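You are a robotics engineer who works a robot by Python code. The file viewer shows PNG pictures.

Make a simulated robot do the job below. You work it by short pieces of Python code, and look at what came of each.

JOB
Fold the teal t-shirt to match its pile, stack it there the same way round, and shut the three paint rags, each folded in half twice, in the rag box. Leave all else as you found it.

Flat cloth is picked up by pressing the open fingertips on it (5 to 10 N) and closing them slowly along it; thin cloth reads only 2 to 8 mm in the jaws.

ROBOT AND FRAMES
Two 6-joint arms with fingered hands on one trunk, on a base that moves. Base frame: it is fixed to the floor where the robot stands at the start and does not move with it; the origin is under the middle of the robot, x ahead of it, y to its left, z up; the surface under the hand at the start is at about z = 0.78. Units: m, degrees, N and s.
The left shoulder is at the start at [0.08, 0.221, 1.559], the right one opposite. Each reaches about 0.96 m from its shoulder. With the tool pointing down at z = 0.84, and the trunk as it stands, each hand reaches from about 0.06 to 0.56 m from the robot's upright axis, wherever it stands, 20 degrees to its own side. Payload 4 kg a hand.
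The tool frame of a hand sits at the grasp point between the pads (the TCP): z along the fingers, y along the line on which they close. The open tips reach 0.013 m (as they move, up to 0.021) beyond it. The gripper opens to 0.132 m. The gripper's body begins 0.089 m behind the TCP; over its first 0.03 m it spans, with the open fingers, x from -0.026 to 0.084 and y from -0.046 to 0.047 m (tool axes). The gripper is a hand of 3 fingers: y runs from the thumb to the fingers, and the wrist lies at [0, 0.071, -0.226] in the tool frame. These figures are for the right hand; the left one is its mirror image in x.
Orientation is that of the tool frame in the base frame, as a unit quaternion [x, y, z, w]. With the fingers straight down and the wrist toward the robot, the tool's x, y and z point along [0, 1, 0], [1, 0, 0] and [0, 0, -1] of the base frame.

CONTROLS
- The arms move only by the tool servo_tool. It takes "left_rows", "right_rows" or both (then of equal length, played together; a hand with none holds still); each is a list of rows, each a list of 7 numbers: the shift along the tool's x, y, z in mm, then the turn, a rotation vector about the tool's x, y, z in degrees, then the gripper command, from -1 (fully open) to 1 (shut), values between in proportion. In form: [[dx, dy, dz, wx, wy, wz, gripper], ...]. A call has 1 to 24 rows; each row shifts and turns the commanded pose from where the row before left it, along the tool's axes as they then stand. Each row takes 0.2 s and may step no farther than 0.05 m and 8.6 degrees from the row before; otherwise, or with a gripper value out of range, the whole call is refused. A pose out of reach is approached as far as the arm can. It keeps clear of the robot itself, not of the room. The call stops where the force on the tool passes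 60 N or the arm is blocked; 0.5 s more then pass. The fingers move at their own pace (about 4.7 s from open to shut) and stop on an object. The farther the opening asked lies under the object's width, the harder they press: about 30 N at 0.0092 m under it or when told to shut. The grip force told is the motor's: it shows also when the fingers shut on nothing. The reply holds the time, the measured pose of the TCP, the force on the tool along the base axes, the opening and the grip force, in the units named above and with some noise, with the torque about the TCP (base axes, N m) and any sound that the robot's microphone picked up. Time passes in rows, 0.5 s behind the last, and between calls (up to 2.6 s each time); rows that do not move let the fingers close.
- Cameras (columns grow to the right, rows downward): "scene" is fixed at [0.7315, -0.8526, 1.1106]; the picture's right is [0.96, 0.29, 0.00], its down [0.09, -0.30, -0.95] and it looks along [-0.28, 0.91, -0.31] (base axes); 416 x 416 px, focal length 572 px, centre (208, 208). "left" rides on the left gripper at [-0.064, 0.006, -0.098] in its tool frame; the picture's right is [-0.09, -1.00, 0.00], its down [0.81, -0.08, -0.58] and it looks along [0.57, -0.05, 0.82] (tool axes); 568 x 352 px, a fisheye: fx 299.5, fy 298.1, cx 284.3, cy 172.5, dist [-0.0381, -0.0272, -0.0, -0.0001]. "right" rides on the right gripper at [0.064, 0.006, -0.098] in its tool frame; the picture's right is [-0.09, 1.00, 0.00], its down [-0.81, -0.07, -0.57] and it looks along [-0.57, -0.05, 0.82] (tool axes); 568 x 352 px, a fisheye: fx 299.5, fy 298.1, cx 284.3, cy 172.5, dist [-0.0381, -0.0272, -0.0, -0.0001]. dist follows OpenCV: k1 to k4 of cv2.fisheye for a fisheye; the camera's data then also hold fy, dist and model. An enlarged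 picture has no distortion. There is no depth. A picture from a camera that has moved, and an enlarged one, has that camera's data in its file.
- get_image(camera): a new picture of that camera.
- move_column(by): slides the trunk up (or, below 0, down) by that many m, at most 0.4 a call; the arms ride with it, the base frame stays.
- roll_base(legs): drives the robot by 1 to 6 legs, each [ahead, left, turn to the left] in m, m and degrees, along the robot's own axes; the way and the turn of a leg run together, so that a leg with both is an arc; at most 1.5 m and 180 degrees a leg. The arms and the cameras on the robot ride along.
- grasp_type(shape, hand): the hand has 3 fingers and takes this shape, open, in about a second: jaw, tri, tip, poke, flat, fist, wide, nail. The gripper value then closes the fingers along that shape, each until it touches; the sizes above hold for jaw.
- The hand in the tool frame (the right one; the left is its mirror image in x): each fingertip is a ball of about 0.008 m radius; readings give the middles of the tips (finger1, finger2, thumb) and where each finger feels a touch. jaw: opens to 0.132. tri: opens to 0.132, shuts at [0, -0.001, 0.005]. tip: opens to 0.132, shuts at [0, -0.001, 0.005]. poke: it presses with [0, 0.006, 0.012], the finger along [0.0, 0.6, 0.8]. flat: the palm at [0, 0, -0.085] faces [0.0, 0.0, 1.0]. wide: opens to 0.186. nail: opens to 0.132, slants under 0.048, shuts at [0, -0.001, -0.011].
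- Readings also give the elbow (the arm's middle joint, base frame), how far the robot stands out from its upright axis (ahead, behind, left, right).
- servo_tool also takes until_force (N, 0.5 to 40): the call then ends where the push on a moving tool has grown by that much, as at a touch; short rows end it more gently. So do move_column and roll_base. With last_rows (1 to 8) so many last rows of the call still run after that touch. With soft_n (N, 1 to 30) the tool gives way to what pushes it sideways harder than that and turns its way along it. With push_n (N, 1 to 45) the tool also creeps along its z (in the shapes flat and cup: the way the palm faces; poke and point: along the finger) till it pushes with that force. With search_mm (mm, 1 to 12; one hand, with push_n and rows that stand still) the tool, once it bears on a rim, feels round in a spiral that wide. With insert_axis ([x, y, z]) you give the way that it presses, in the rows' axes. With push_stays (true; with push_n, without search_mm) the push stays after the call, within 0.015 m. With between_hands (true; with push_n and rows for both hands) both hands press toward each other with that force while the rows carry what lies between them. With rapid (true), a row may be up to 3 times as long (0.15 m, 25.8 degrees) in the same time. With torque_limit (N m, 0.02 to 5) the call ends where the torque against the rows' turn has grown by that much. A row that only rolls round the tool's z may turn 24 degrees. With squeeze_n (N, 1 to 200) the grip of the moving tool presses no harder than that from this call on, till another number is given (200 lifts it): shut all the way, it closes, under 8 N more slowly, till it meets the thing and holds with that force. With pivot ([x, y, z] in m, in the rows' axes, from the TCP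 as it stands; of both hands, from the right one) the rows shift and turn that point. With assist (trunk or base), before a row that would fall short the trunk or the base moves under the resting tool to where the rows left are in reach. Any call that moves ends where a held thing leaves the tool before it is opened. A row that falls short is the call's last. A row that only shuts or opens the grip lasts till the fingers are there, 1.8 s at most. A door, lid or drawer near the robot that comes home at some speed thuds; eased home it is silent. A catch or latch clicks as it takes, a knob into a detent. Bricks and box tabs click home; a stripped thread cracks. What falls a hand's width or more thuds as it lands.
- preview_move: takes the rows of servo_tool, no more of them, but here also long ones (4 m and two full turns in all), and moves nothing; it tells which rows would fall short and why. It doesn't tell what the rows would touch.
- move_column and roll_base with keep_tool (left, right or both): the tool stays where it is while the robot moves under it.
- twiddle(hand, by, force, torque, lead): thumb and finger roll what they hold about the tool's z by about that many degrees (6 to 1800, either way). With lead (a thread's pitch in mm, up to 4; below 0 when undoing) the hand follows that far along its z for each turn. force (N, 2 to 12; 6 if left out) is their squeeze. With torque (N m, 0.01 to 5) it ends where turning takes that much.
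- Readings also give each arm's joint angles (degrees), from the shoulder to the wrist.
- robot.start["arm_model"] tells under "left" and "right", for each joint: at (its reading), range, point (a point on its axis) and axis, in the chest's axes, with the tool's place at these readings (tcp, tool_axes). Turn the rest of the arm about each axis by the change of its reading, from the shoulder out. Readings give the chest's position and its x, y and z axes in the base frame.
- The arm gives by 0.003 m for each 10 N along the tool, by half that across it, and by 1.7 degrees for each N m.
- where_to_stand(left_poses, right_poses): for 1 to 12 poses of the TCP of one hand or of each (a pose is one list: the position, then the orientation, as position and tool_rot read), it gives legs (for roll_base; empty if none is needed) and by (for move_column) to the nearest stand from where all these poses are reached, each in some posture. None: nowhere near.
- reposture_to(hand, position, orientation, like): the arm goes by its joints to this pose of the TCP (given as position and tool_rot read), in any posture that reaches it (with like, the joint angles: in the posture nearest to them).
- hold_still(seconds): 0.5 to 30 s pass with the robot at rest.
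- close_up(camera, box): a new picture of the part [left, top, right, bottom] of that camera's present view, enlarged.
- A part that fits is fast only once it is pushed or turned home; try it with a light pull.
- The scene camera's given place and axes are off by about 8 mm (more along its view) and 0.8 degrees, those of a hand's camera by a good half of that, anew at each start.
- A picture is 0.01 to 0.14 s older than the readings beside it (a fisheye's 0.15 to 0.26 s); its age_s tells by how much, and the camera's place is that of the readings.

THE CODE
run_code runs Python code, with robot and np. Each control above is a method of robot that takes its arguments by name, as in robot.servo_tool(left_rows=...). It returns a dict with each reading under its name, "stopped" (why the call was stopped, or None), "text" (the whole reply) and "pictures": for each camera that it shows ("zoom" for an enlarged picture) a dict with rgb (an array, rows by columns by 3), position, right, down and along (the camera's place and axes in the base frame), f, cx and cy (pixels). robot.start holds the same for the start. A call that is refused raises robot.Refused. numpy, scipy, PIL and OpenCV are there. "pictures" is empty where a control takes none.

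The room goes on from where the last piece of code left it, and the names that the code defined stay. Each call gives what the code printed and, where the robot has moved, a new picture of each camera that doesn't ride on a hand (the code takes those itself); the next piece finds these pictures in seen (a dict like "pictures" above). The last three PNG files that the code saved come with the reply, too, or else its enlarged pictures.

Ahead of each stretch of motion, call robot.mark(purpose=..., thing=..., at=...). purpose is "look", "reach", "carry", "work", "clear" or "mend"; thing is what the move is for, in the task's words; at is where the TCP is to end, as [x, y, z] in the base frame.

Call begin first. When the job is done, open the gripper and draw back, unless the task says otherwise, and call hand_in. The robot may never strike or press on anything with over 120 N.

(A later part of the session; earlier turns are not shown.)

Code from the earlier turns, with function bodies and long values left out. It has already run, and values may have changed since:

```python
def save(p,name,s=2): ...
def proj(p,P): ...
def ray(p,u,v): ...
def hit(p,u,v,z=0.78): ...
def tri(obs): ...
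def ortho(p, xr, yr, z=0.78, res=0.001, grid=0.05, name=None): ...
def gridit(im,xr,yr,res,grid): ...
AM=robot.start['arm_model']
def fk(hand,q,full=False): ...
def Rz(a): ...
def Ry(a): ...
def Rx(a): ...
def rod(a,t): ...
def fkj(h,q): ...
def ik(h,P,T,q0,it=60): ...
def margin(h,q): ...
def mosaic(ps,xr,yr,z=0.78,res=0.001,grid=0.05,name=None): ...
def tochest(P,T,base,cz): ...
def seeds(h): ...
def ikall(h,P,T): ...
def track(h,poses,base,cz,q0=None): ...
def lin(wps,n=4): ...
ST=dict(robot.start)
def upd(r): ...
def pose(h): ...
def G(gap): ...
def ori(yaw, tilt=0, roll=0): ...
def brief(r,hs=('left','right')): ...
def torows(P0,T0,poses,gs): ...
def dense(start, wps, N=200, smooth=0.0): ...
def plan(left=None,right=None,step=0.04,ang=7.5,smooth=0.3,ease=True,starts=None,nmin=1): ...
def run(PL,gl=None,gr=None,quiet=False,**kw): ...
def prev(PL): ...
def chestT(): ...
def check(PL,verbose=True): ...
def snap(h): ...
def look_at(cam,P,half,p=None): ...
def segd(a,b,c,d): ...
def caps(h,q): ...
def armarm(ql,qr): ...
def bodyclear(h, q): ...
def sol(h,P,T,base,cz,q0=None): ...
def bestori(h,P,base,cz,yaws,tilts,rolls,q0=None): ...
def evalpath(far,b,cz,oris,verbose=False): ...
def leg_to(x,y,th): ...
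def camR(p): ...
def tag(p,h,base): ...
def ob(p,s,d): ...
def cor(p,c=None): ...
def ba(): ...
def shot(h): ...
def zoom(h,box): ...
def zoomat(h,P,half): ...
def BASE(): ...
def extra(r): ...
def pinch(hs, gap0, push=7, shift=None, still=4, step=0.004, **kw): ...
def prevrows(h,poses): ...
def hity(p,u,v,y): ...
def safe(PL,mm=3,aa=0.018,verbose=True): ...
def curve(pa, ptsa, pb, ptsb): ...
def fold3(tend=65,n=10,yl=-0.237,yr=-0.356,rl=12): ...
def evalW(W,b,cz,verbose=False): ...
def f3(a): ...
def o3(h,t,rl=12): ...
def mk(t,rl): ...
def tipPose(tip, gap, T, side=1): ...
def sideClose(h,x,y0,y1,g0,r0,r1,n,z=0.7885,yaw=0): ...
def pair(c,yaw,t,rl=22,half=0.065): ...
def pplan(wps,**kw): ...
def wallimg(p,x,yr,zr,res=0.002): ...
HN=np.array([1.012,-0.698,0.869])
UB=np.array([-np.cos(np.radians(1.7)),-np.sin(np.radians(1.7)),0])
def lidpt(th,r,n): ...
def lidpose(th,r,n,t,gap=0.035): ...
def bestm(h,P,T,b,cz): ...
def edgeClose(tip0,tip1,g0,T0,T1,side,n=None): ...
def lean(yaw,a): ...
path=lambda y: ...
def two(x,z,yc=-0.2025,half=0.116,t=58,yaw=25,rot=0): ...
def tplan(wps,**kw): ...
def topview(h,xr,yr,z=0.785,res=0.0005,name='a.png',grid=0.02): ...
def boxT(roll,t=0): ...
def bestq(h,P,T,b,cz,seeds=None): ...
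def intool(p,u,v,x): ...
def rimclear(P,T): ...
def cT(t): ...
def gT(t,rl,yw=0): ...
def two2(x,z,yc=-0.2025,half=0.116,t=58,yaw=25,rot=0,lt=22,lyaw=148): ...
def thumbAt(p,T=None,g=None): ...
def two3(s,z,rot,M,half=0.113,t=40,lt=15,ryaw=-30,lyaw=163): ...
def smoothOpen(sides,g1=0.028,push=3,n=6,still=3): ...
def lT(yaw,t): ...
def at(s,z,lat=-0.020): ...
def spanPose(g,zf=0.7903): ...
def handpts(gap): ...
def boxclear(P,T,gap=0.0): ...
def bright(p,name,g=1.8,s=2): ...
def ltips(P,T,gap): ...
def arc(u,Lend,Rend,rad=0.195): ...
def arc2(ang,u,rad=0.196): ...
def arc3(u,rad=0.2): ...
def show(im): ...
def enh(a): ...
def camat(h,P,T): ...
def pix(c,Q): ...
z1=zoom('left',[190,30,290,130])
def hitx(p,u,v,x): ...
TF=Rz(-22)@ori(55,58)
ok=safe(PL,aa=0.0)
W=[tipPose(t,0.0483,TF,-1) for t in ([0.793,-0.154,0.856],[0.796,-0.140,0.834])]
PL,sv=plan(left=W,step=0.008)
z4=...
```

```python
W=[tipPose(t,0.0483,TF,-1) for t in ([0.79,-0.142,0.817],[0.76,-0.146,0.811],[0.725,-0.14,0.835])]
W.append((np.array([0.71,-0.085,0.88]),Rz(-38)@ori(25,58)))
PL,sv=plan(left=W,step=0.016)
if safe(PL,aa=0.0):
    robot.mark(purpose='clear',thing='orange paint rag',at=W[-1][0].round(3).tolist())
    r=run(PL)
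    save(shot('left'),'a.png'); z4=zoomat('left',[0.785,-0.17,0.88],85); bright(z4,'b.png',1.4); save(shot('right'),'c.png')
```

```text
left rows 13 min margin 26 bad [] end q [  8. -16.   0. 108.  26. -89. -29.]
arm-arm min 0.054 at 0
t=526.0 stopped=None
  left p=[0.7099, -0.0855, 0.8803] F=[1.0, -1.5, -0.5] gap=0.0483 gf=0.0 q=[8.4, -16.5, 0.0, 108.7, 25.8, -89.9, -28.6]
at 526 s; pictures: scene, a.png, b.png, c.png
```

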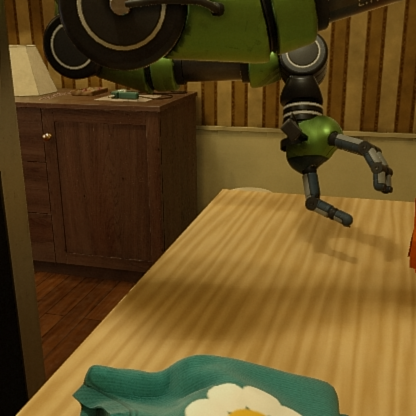

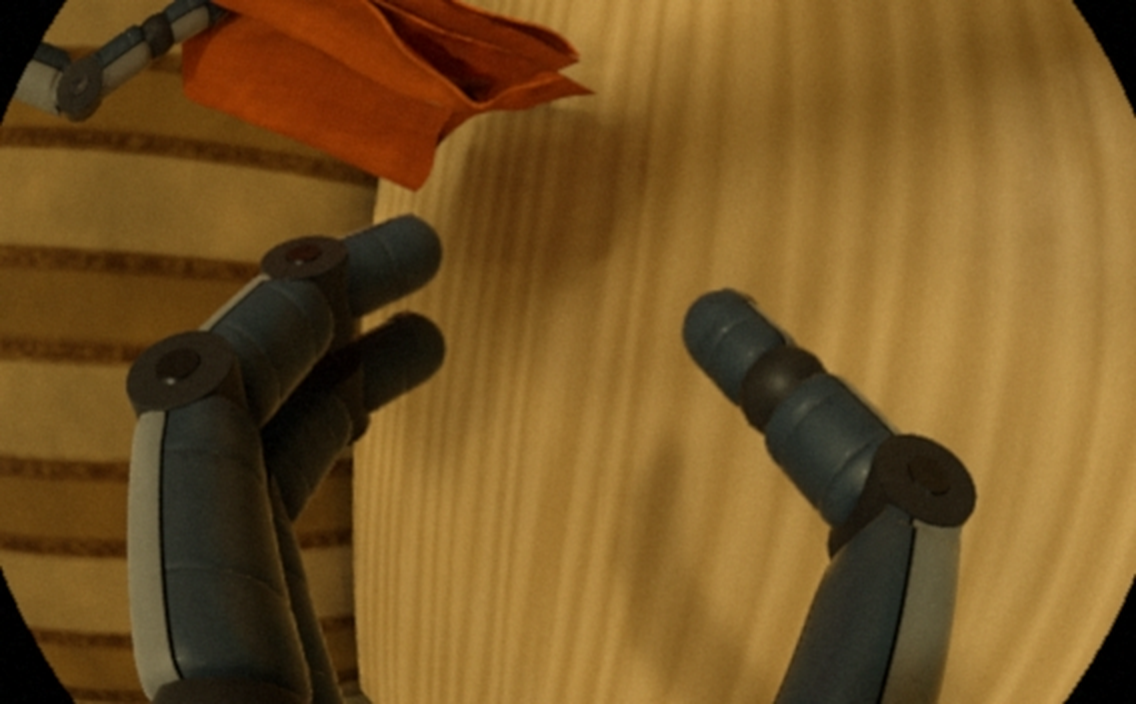

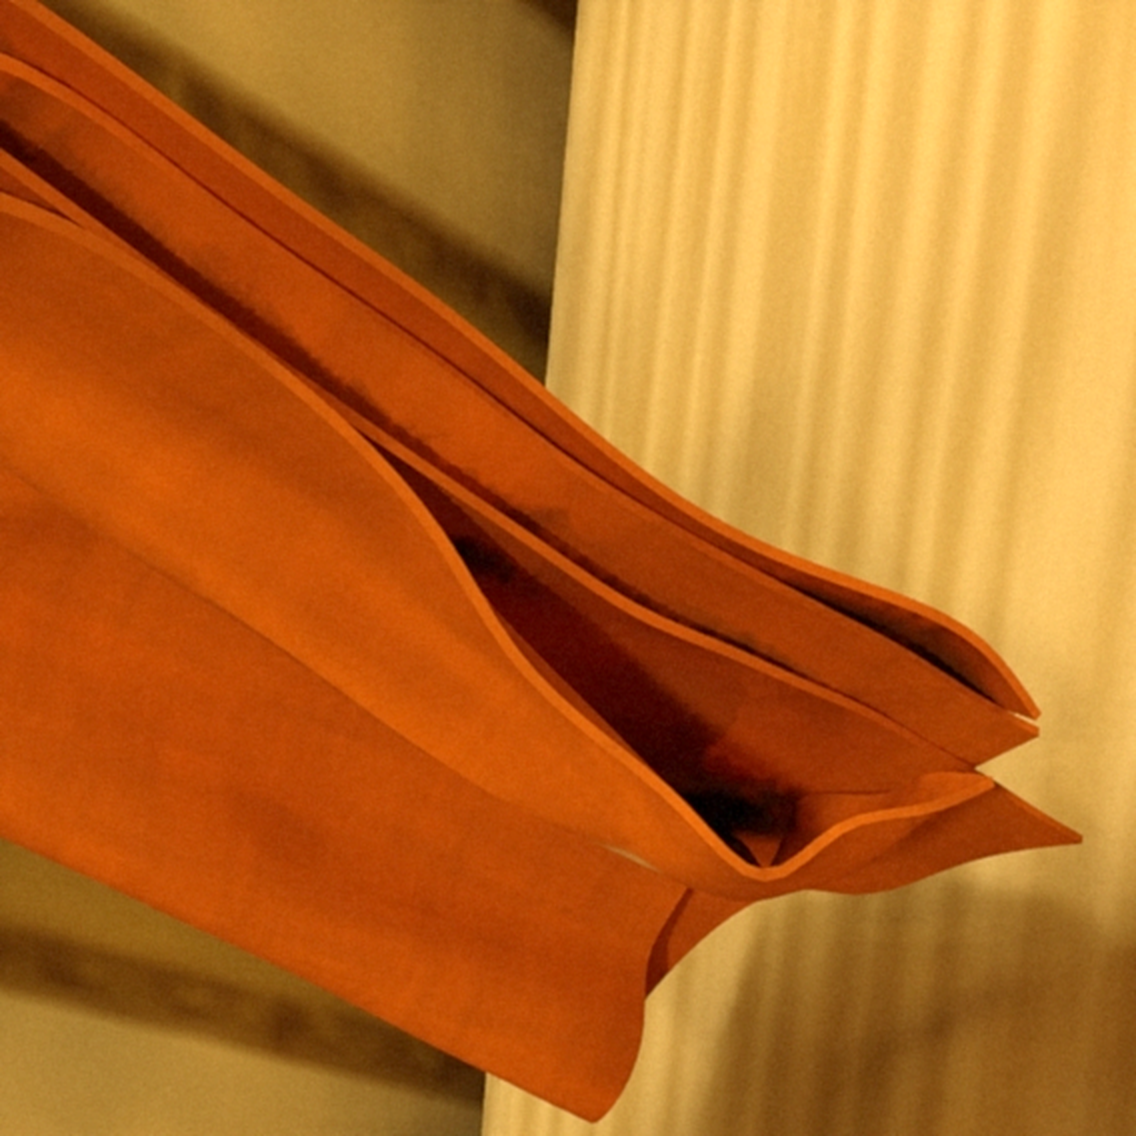

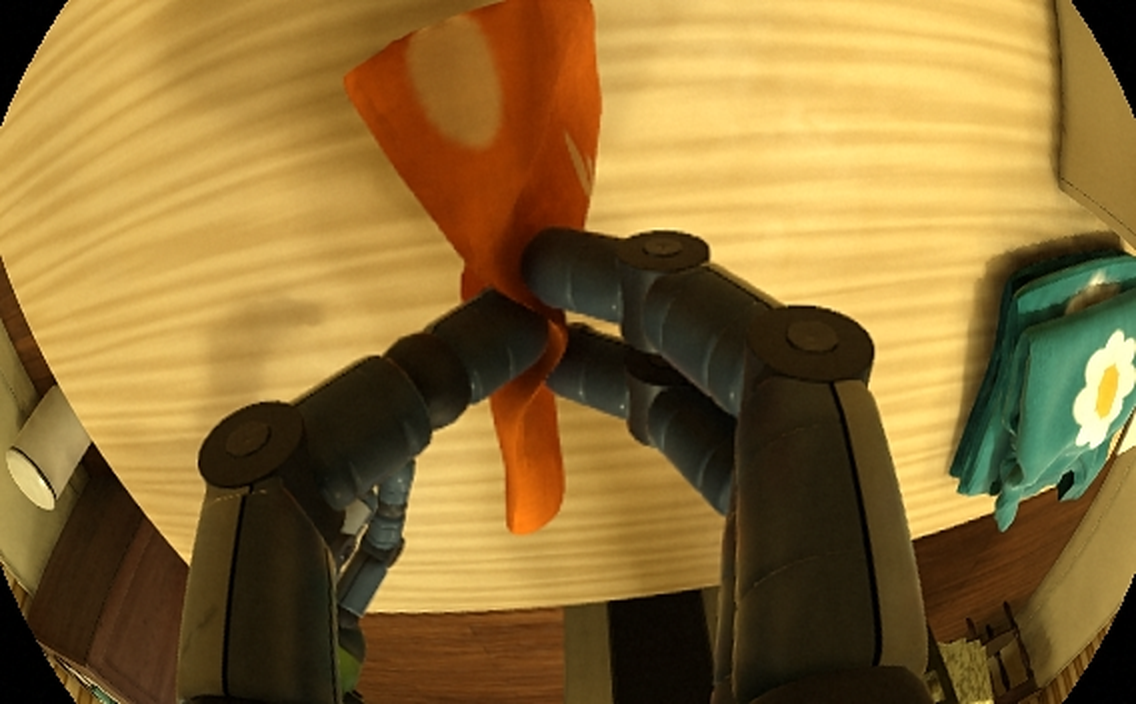

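```python
robot.mark(purpose='carry',thing='orange paint rag',at=[0.894,-0.678,0.83])
r=upd(robot.roll_base(legs=[leg_to(0.282,-0.40,0)])); brief(r); print(BASE(),chestT()[0])
save(shot('right'),'a.png'); save(shot('left'),'b.png')
```

```text
t=528.0 stopped=None
  left p=[0.7434, -0.2611, 0.8805] F=[0.7, -1.1, 0.5] gap=0.0483 gf=0.1 q=[8.3, -16.5, 0.0, 108.7, 25.8, -89.8, -28.5]
  right p=[0.8675, -0.3656, 0.9575] F=[-0.2, -0.6, -0.2] gap=0.009 gf=30.4 q=[-20.6, 24.8, 0.0, 81.3, 36.3, -88.3, 117.7]
(np.float64(0.2883), np.float64(-0.4019), -0.1) [ 0.2883 -0.4019  1.4507]
at 529 s; pictures: scene, a.png, b.png
```

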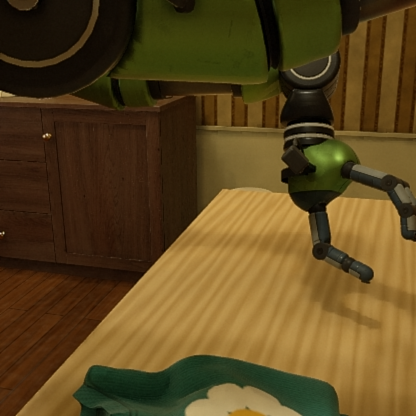

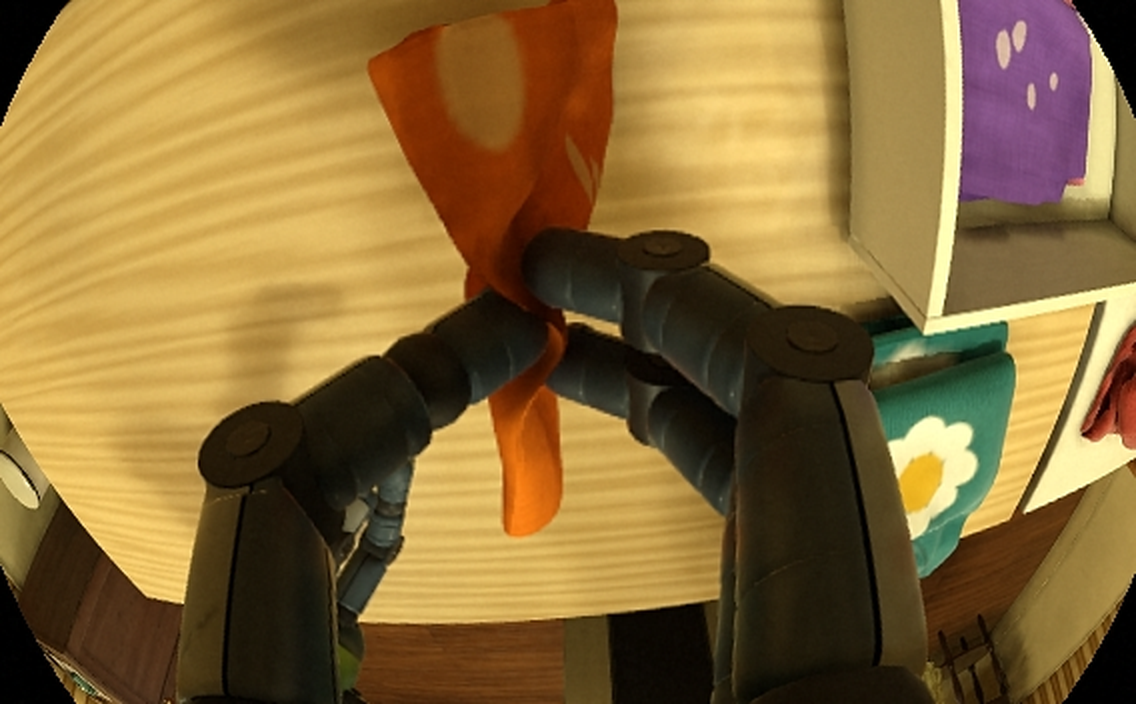

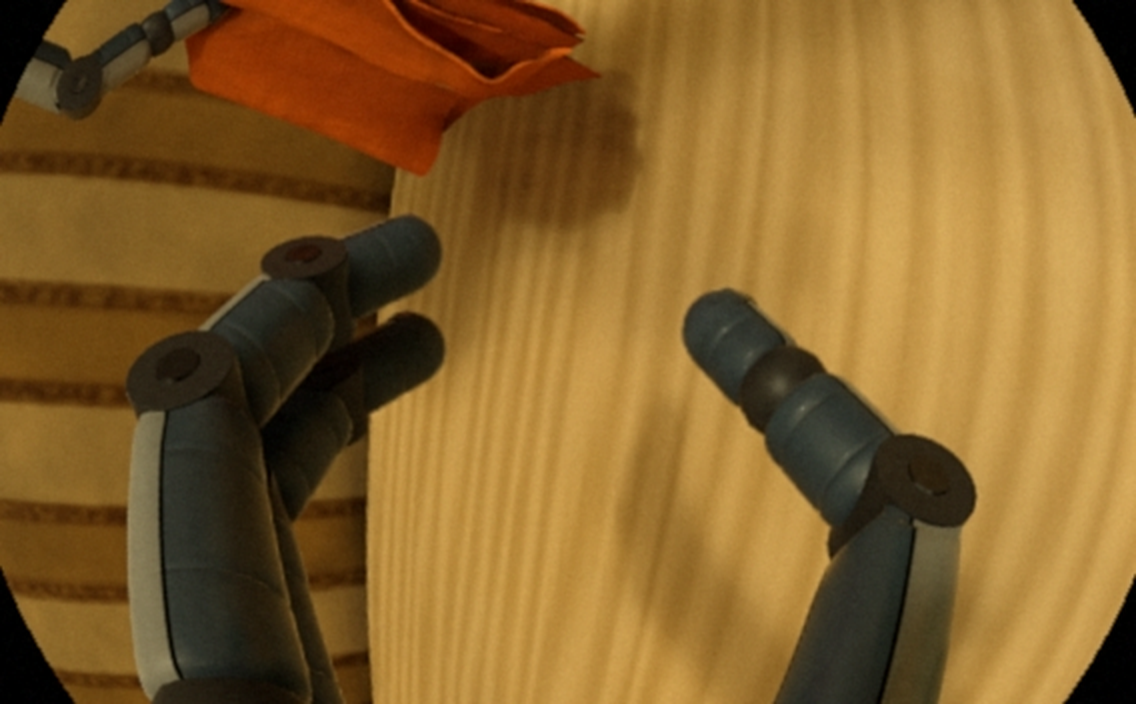

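```python
p=shot('right'); print(np.round(hit(p,926/2,333/2,0.869),4),np.round(hit(p,850/2,238/2,0.78),4))
W=[(np.array(P),boxT(ro,t)) for P,ro,t in [((0.886,-0.465,0.948),8,4),((0.888,-0.535,0.915),24,3),((0.890,-0.60,0.887),30,3),((0.891,-0.645,0.848),25,2),((0.892,-0.682,0.830),15,2)]]
PL,sv=plan(right=W,step=0.018)
print(len(sv),safe(PL),np.round([boxclear(P,T,0.009) for P,T in PL['right']],3))
```

```text
[ 0.7845 -0.5184  0.869 ] [ 0.7889 -0.5171  0.78  ]
right rows 21 min margin 14 bad [] end q [ 20.  33.   0.  41.  51. -96.  64.]
arm-arm min 0.107 at 0
21 True [0.082 0.08  0.078 0.075 0.073 0.069 0.063 0.055 0.047 0.038 0.031 0.041 0.035 0.04  0.055 0.057 0.047 0.035 0.026 0.017 0.012]
at 530 s; pictures: scene
```

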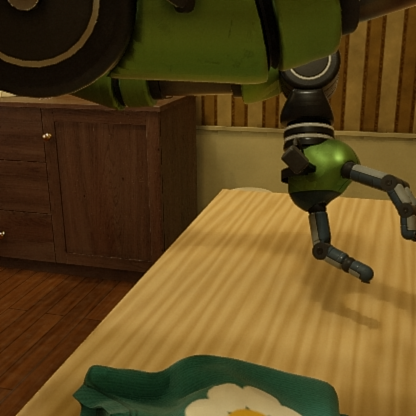

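```python
robot.mark(purpose='carry',thing='orange paint rag',at=[0.892,-0.682,0.83])
r=run(PL)
save(shot('right'),'a.png')
topview('right',(0.78,1.02),(-0.78,-0.50),z=0.82,name='b.png')
```

```text
t=534.7 stopped=None
  right p=[0.8921, -0.6823, 0.8304] F=[-0.3, -0.2, 1.2] gap=0.0089 gf=29.9 q=[19.7, 32.1, 0.0, 43.5, 50.9, -97.0, 64.4]
at 535 s; pictures: scene, a.png, b.png
```

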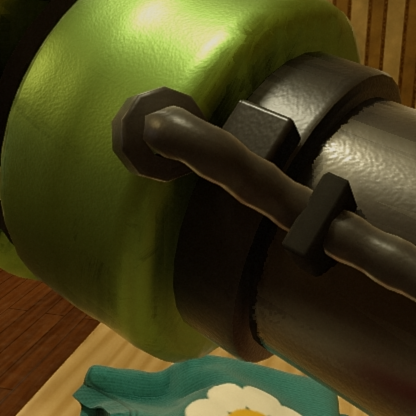

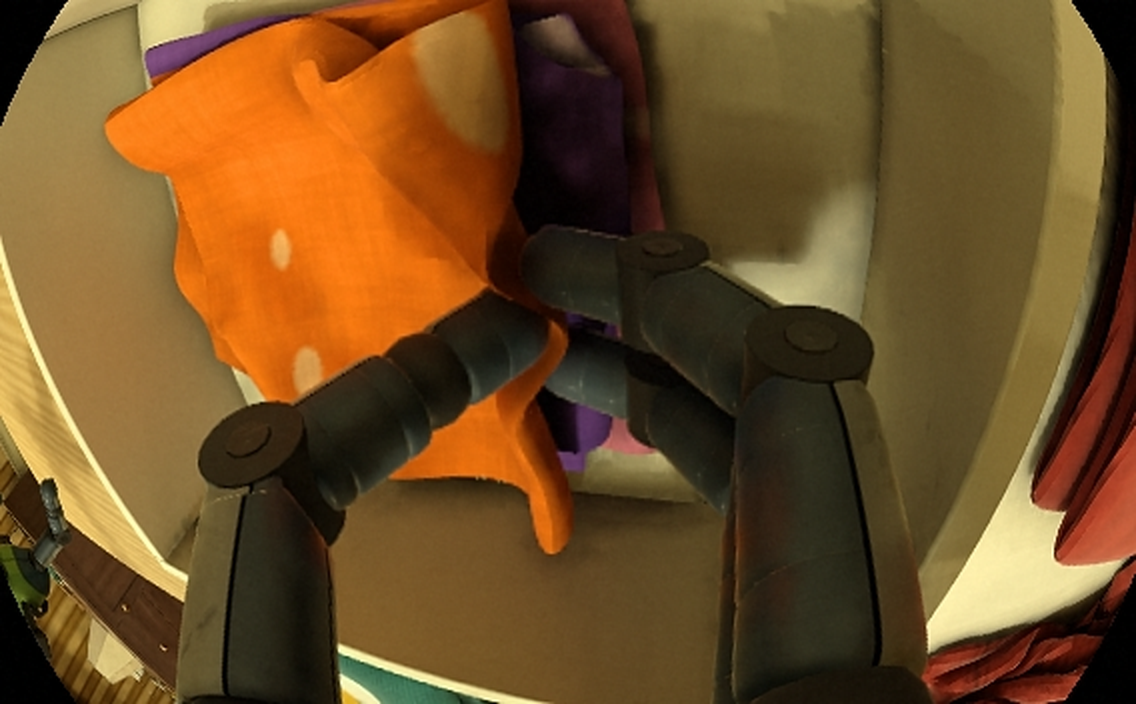

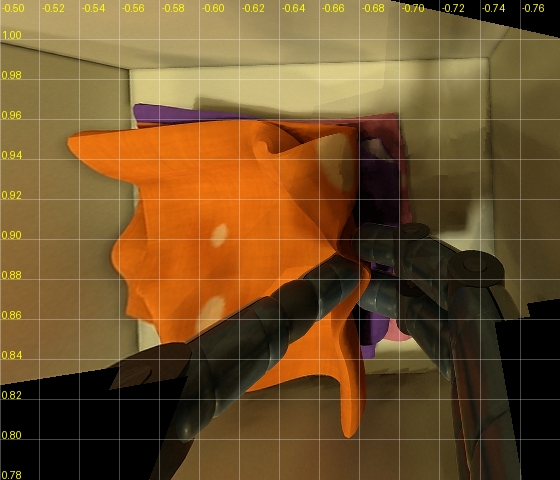

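```python
P,T=pose('right')
Ws=[(np.array([0.892,-0.684,0.831]),boxT(11,2),0.016),(np.array([0.892,-0.687,0.833]),boxT(7,2),0.024),(np.array([0.892,-0.690,0.836]),boxT(4,2),0.031),(np.array([0.892,-0.693,0.842]),boxT(2,2),0.035),(np.array([0.892,-0.696,0.852]),boxT(1,2),0.035),(np.array([0.892,-0.697,0.866]),boxT(1,2),0.035),(np.array([0.892,-0.69,0.885]),boxT(1,2),0.035),(np.array([0.892,-0.68,0.90]),boxT(1,2),0.035)]
print(np.round([boxclear(*w) for w in Ws],3))
PL={'right':[(w[0],w[1]) for w in Ws]}
if safe(PL) and min(boxclear(*w) for w in Ws)>0.005:
    robot.mark(purpose='clear',thing='orange paint rag',at=[0.892,-0.68,0.90])
    r=run(PL,gr=[G(w[2]) for w in Ws])
    save(shot('right'),'a.png')
    topview('right',(0.78,1.02),(-0.78,-0.50),z=0.825,name='b.png')
```

```text
[0.012 0.012 0.011 0.01  0.011 0.015 0.024 0.037]
right rows 8 min margin 12 bad [] end q [  14.   25.    0.   70.   41. -103.   80.]
arm-arm min 0.322 at 7
t=537.0 stopped=None
  right p=[0.8921, -0.6794, 0.9002] F=[-0.8, -0.7, 0.1] gap=0.0355 gf=0.1 q=[14.3, 24.8, 0.0, 71.5, 41.1, -103.6, 80.5]
at 537 s; pictures: scene, a.png, b.png
```

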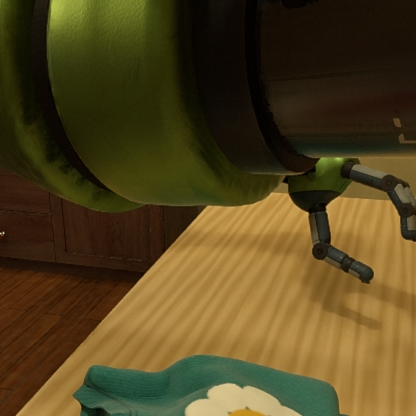

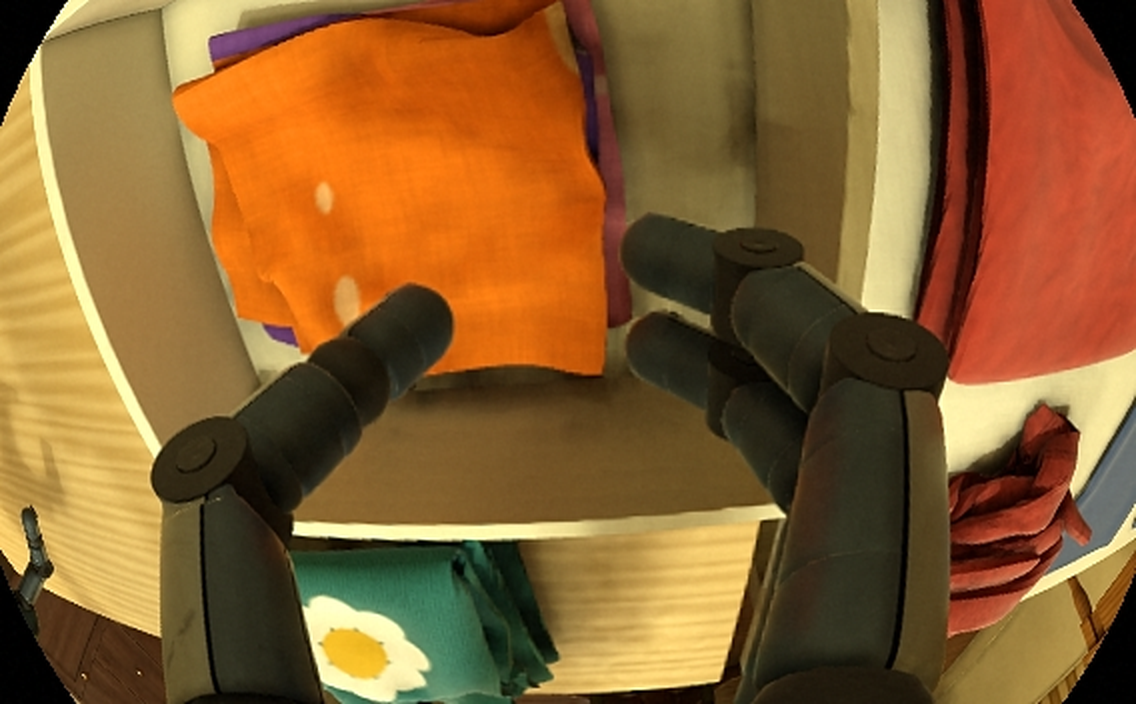

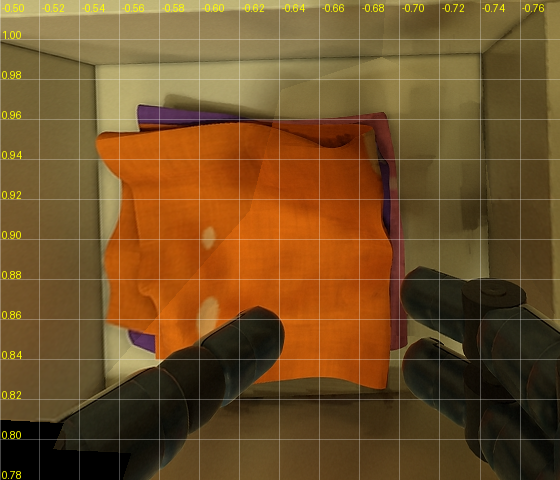

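```python
za=zoom('right',[75,90,215,210]); bright(za,'a.png',1.0)
zb=zoom('right',[170,0,330,100]); bright(zb,'b.png',1.2)
```

```text
at 537 s; pictures: a.png, b.png
```

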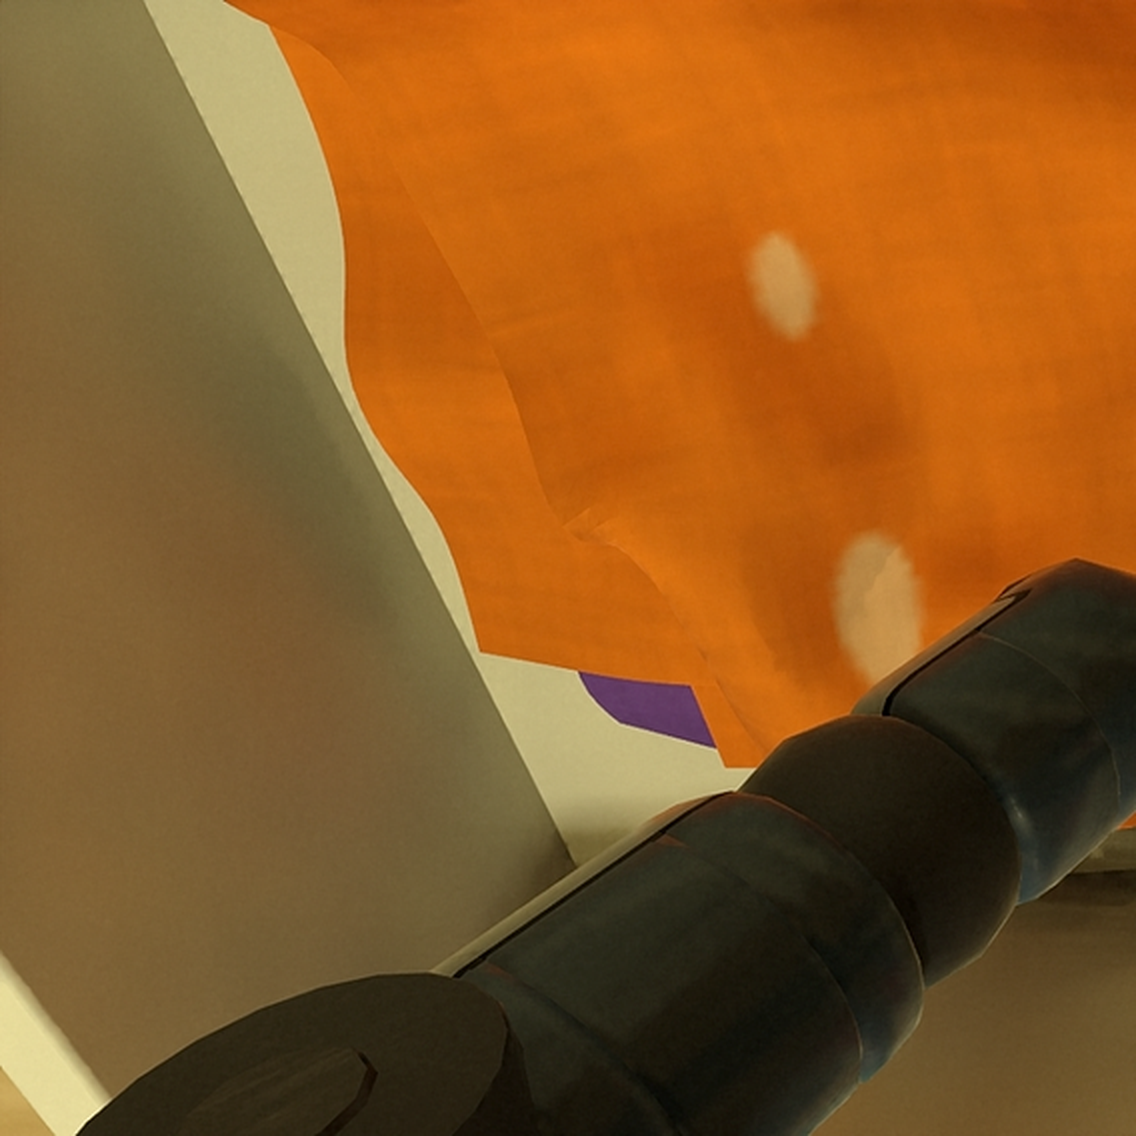

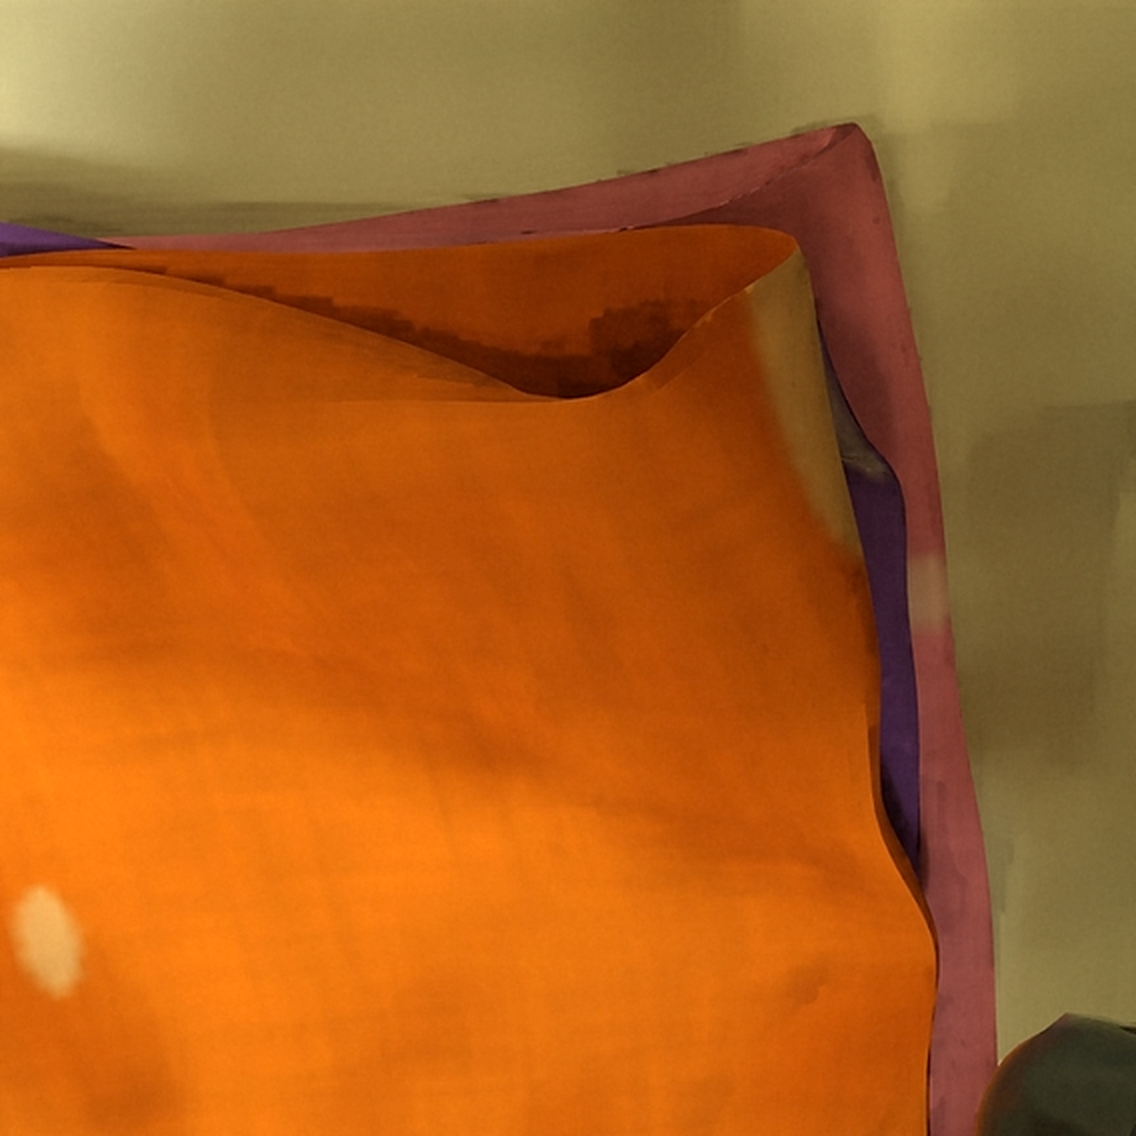

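```python
print(HN,UB)
for th in (100,90,80,60,30,10,0): print(th,np.round(lidpt(th,0.233,0),3),np.round(lidpt(th,0.233,0.008),3),np.round(lidpt(th,0.207,0.035),3))
print({k:ST[k] for k in ST if 'stand' in k or 'reach' in k or 'out' in k})
print([k for k in ST])
```

```text
[ 1.012 -0.698  0.869] [-0.9996 -0.0297  0.    ]
100 [ 1.052 -0.697  1.098] [ 1.06  -0.697  1.097] [ 1.082 -0.696  1.067]
90 [ 1.012 -0.698  1.102] [ 1.02  -0.698  1.102] [ 1.047 -0.697  1.076]
80 [ 0.972 -0.699  1.098] [ 0.979 -0.699  1.1  ] [ 1.011 -0.698  1.079]
60 [ 0.896 -0.701  1.071] [ 0.902 -0.701  1.075] [ 0.939 -0.7    1.066]
30 [ 0.81  -0.704  0.986] [ 0.814 -0.704  0.992] [ 0.85  -0.703  1.003]
10 [ 0.783 -0.705  0.909] [ 0.784 -0.705  0.917] [ 0.814 -0.704  0.939]
0 [ 0.779 -0.705  0.869] [ 0.779 -0.705  0.877] [ 0.805 -0.704  0.904]
{'stands out': [0.69, 0.29, 0.32, 0.41], 'right hand out of reach, approached as far as the arm can': 'row 9 (row 9: the arm would meet the other arm; short by 0.011 m and 1.0 degrees)', "left joints allow a turn about the tool's z of": [120.0, -210.0], "right joints allow a turn about the tool's z of": [90.0, -20.0], 'left hand out of reach, approached as far as the arm can': 'row 9 (row 9: the arm would meet the other arm; short by 0.012 m and 1.0 degrees)'}
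['stopped', 'text', 'time', 'left_position', 'left_tool_rot', 'left_wrist_force', 'left_moment', 'left_finger_gap', 'left_finger_force', 'left_shape', 'left_fingertips', 'left_joint angles', 'left_elbow', 'right_position', 'right_tool_rot', 'right_wrist_force', 'right_moment', 'right_finger_gap', 'right_finger_force', 'right_shape', 'right_fingertips', 'right_joint angles', 'right_elbow', 'trunk travel left (down, up)', 'robot x, y, heading', 'stands out', 'chest position', 'chest axes', 'pictures', 'arm_model', 'right hand out of reach, approached as far as the arm can', "left joints allow a turn about the tool's z of", "right joints allow a turn about the tool's z of", 'left_mean force', 'right_mean force', 'left hand out of reach, approached as far as the arm can', 'stops so far', 'stopped in row 10 (left hand)', 'left_touch', 'right_touch', 'stopped in row 5 (right hand)', 'right_still pressing with', 'stopped in row 6 (left hand)']
at 537 s; pictures: none, as the robot has not moved
```

```python
b=BASE(); cz=chestT()[0][2]
TL=lambda t: Rz(1.7)@ori(0,t)
top=tipPose(lidpt(100,0.240,0.011),0.04,TL(52),+1)
keys=[top,lidpose(80,0.2,-0.009,54,0.04),lidpose(60,0.215,-0.008,57,0.04),lidpose(30,0.219,-0.008,57,0.04),lidpose(0,0.231,-0.009,57,0.04),(lidpose(0,0.27,-0.012,57,0.04))]
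for bb,c in [(b,cz),(b,1.40),((0.22,-0.40,0),cz),((0.17,-0.45,0),1.40),((0.148,-0.525,0),1.375)]:
    print(np.round(bb,3),c)
    for P,T in keys: 
        o=bestq('right',P,T,bb,c); print('   ',np.round(P,3),[(m,[int(v) for v in q]) for m,q in o[:1]])
print(AM['right']['range'])
```

```text
[ 0.288 -0.401 -0.1  ] 1.4507
    [ 1.044 -0.697  1.084] [(9, [8, 32, 0, 85, 2, -106, -9])]
    [ 0.982 -0.699  1.089] [(5, [10, 23, 0, 101, 3, -110, -10])]
    [ 0.91  -0.701  1.077] [(6, [12, 10, 0, 115, 4, -109, -12])]
    [ 0.83  -0.703  0.997] [(17, [15, -6, 0, 120, 5, -98, -16])]
    [ 0.793 -0.705  0.886] [(36, [17, -14, 0, 108, 6, -79, -20])]
    [ 0.754 -0.706  0.883] [(35, [20, -19, 0, 112, 7, -77, -23])]
[ 0.288 -0.401 -0.1  ] 1.4
    [ 1.044 -0.697  1.084] [(3, [8, 35, 0, 89, 2, -112, -9])]
    [ 0.982 -0.699  1.089] []
    [ 0.91  -0.701  1.077] []
    [ 0.83  -0.703  0.997] [(8, [15, -3, 0, 126, 5, -107, -15])]
    [ 0.793 -0.705  0.886] [(28, [17, -13, 0, 116, 6, -87, -19])]
    [ 0.754 -0.706  0.883] [(26, [20, -19, 0, 121, 6, -86, -22])]
[ 0.22 -0.4   0.  ] 1.4507
    [ 1.044 -0.697  1.084] [(18, [8, 43, 0, 66, 2, -97, -9])]
    [ 0.982 -0.699  1.089] [(11, [9, 32, 0, 86, 3, -104, -9])]
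    [ 0.91  -0.701  1.077] [(10, [11, 19, 0, 102, 4, -105, -11])]
    [ 0.83  -0.703  0.997] [(18, [13, 4, 0, 109, 4, -97, -14])]
    [ 0.793 -0.705  0.886] [(36, [14, -4, 0, 99, 5, -79, -16])]
    [ 0.754 -0.706  0.883] [(37, [16, -9, 0, 104, 5, -78, -18])]
[ 0.17 -0.45  0.  ] 1.4
    [ 1.044 -0.697  1.084] [(20, [3, 54, 0, 53, 1, -95, -4])]
    [ 0.982 -0.699  1.089] [(10, [3, 42, 0, 77, 1, -105, -4])]
    [ 0.91  -0.701  1.077] [(6, [4, 29, 0, 97, 2, -109, -5])]
    [ 0.83  -0.703  0.997] [(12, [5, 13, 0, 107, 2, -103, -6])]
    [ 0.793 -0.705  0.886] [(29, [6, 3, 0, 100, 2, -86, -7])]
    [ 0.754 -0.706  0.883] [(29, [6, -3, 0, 106, 2, -86, -8])]
[ 0.148 -0.525  0.   ] 1.375
    [ 1.044 -0.697  1.084] [(22, [-4, 61, 0, 43, 0, -93, 2])]
    [ 0.982 -0.699  1.089] [(10, [-4, 47, 0, 72, 0, -105, 2])]
    [ 0.91  -0.701  1.077] [(5, [-4, 34, 0, 93, -1, -110, 2])]
    [ 0.83  -0.703  0.997] [(10, [-5, 17, 0, 105, -1, -105, 3])]
    [ 0.793 -0.705  0.886] [(26, [-5, 7, 0, 100, -1, -89, 3])]
    [ 0.754 -0.706  0.883] [(25, [-5, 1, 0, 106, -1, -90, 3])]
[[-107.0, 107.0], [-66.0, 124.0], [0.0, 0.0], [16.0, 147.0], [-164.0, 164.0], [-115.0, 115.0], [-172.0, 172.0]]
at 537 s; pictures: none, as the robot has not moved
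```

```python
Pv=np.array([0.785,-0.595,0.935]); Tv=Rz(1.7)@ori(0,45)
c=camat('right',Pv,Tv); print(np.round(c['pos'],3),[pix(c,Q) for Q in [(0.84,-0.57,0.812),(0.83,-0.69,0.812),(0.9,-0.55,0.812)]])
print(bestq('right',Pv,Tv,b,cz+0.05)[:1], ST['trunk travel left (down, up)'])
for P,T in keys: print([(m,[int(v) for v in q]) for m,q in bestq('right',P,T,b,cz+0.05)[:1]])
```

```text
[ 0.718 -0.533  1.009] [(218, 51, 0.234), (230, 184, 0.275), (273, 17, 0.268)]
[(20, (np.int64(-4), np.int64(-11), np.int64(0), np.int64(110), np.int64(0), np.int64(-95), np.int64(2)))] [-0.703, 0.137]
[(16, [8, 30, 0, 81, 2, -99, -9])]
[(12, [10, 19, 0, 97, 3, -103, -10])]
[(14, [12, 7, 0, 111, 4, -101, -12])]
[(26, [15, -8, 0, 113, 5, -89, -16])]
[(45, [17, -13, 0, 99, 6, -70, -20])]
[(44, [20, -18, 0, 103, 7, -69, -24])]
at 537 s; pictures: none, as the robot has not moved
```

```python
robot.mark(purpose='clear',thing='rag box',at=[0.892,-0.68,0.94])
r=upd(robot.move_column(by=0.04)); brief(r)
PL,sv=plan(right=[(Pv,Tv)],step=0.03)
if safe(PL):
    robot.mark(purpose='look',thing='orange paint rag in the rag box',at=Pv.tolist())
    r=run(PL,gr=G(0.04))
    save(shot('right'),'a.png'); zc=zoomat('right',[0.84,-0.58,0.812],48); bright(zc,'b.png',1.2)
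```

```text
t=538.0 stopped=None
  left p=[0.7426, -0.2604, 0.9201] F=[0.6, -1.1, -0.1] gap=0.0483 gf=0.1 q=[8.4, -16.5, 0.0, 108.6, 25.8, -89.8, -28.6]
  right p=[0.8914, -0.6793, 0.9392] F=[0.1, -0.5, 0.0] gap=0.0355 gf=0.0 q=[14.3, 24.7, 0.0, 71.3, 41.1, -103.6, 80.3]
right rows 15 min margin 5 bad [] end q [ -4. -10.   0. 112.  -0. -96.   2.]
arm-arm min 0.258 at 14
t=541.5 stopped=None
  right p=[0.7857, -0.5947, 0.9361] F=[1.2, -3.2, 0.8] gap=0.04 gf=0.1 q=[-4.5, -10.6, 0.0, 112.0, -0.3, -96.3, 2.9]
at 541 s; pictures: scene, a.png, b.png
```

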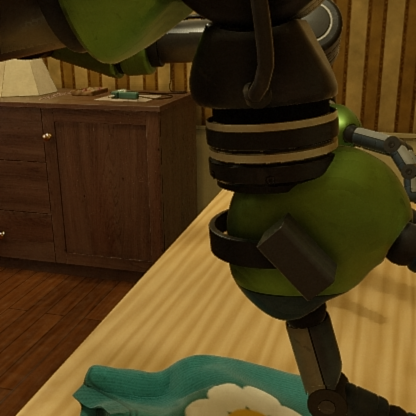

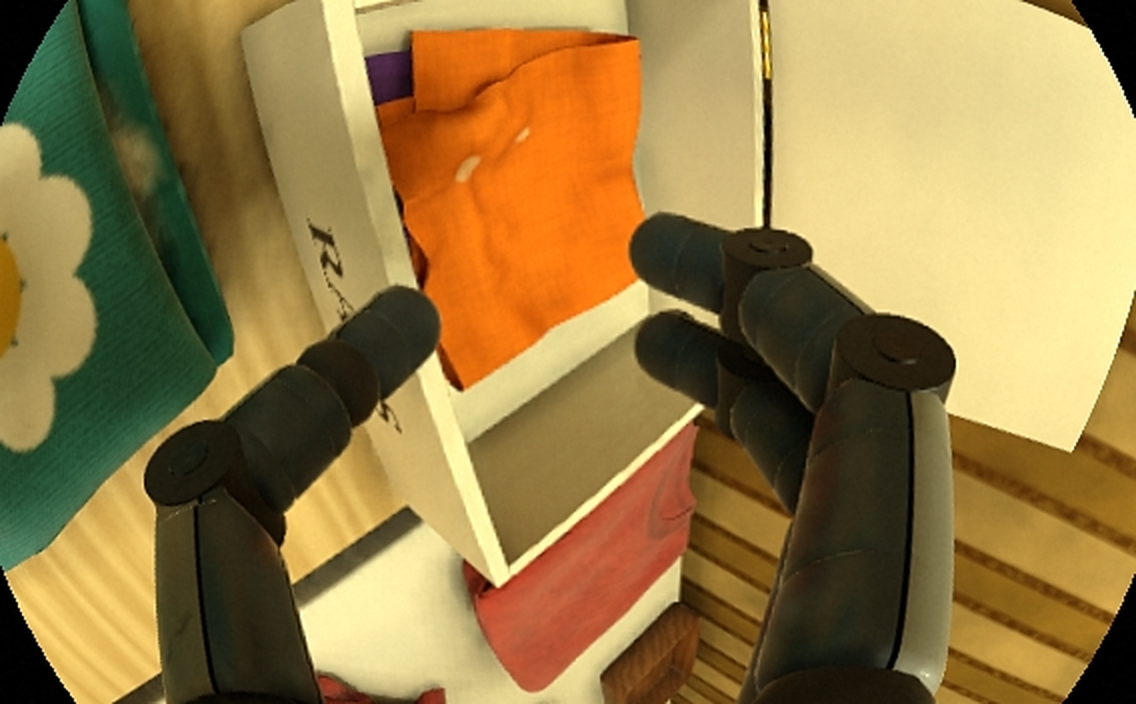

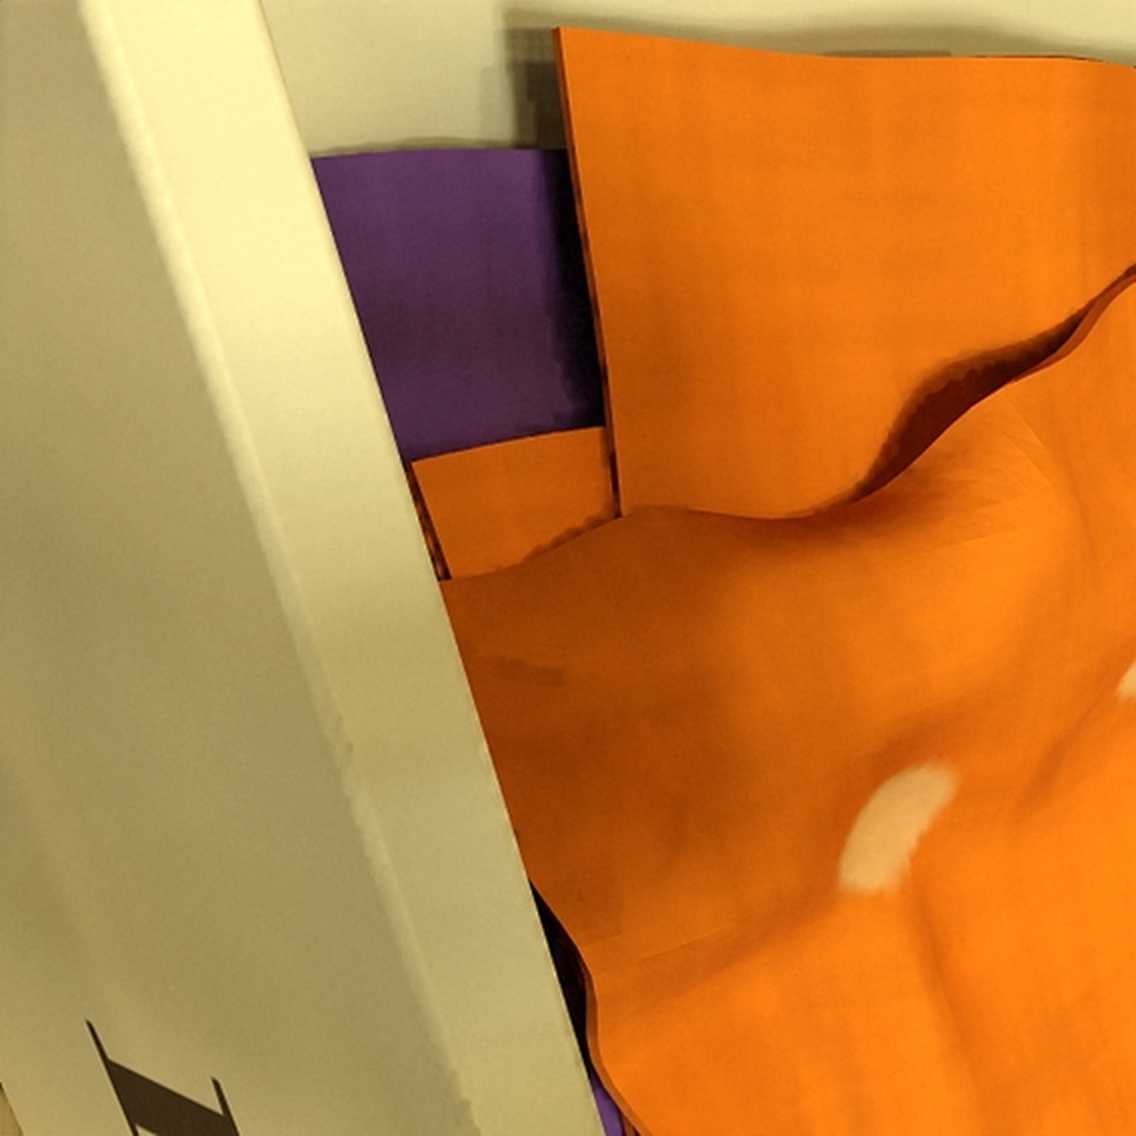

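```python
print('innerL',tri([(za,480/2,652/2),(zc,558/2,28/2)]))
print('flap',tri([(za,725/2,767/2),(zc,412/2,462/2)]))
print('cross top/innerL',tri([(za,705/2,657/2),(zc,621/2,517/2)]))
print('spot',tri([(za,783/2,285/2),(zc,1136/2,685/2)]))
pv=shot('right')
zd=zoom('right',[170,0,340,200]); bright(zd,'a.png',1.0)
mosaic([zd],(0.78,1.02),(-0.78,-0.50),z=0.818,res=0.0004,grid=0.02,name='b.png')
ze=zoom('right',[185,70,265,200]); bright(ze,'c.png',1.3)
```

```text
innerL (array([ 0.8485, -0.5378,  0.8057]), [7.069701220324717e-05, 7.069701220330663e-05])
flap (array([ 0.8281, -0.5651,  0.8054]), [0.0001584038740355977, 0.00015840387403538304])
cross top/innerL (array([ 0.8457, -0.5706,  0.8065]), [0.0017131905115824004, 0.0017131905115823078])
spot (array([ 0.8961, -0.5964,  0.8079]), [0.0005349706385824182, 0.000534970638582259])
at 541 s; pictures: a.png, b.png, c.png
```

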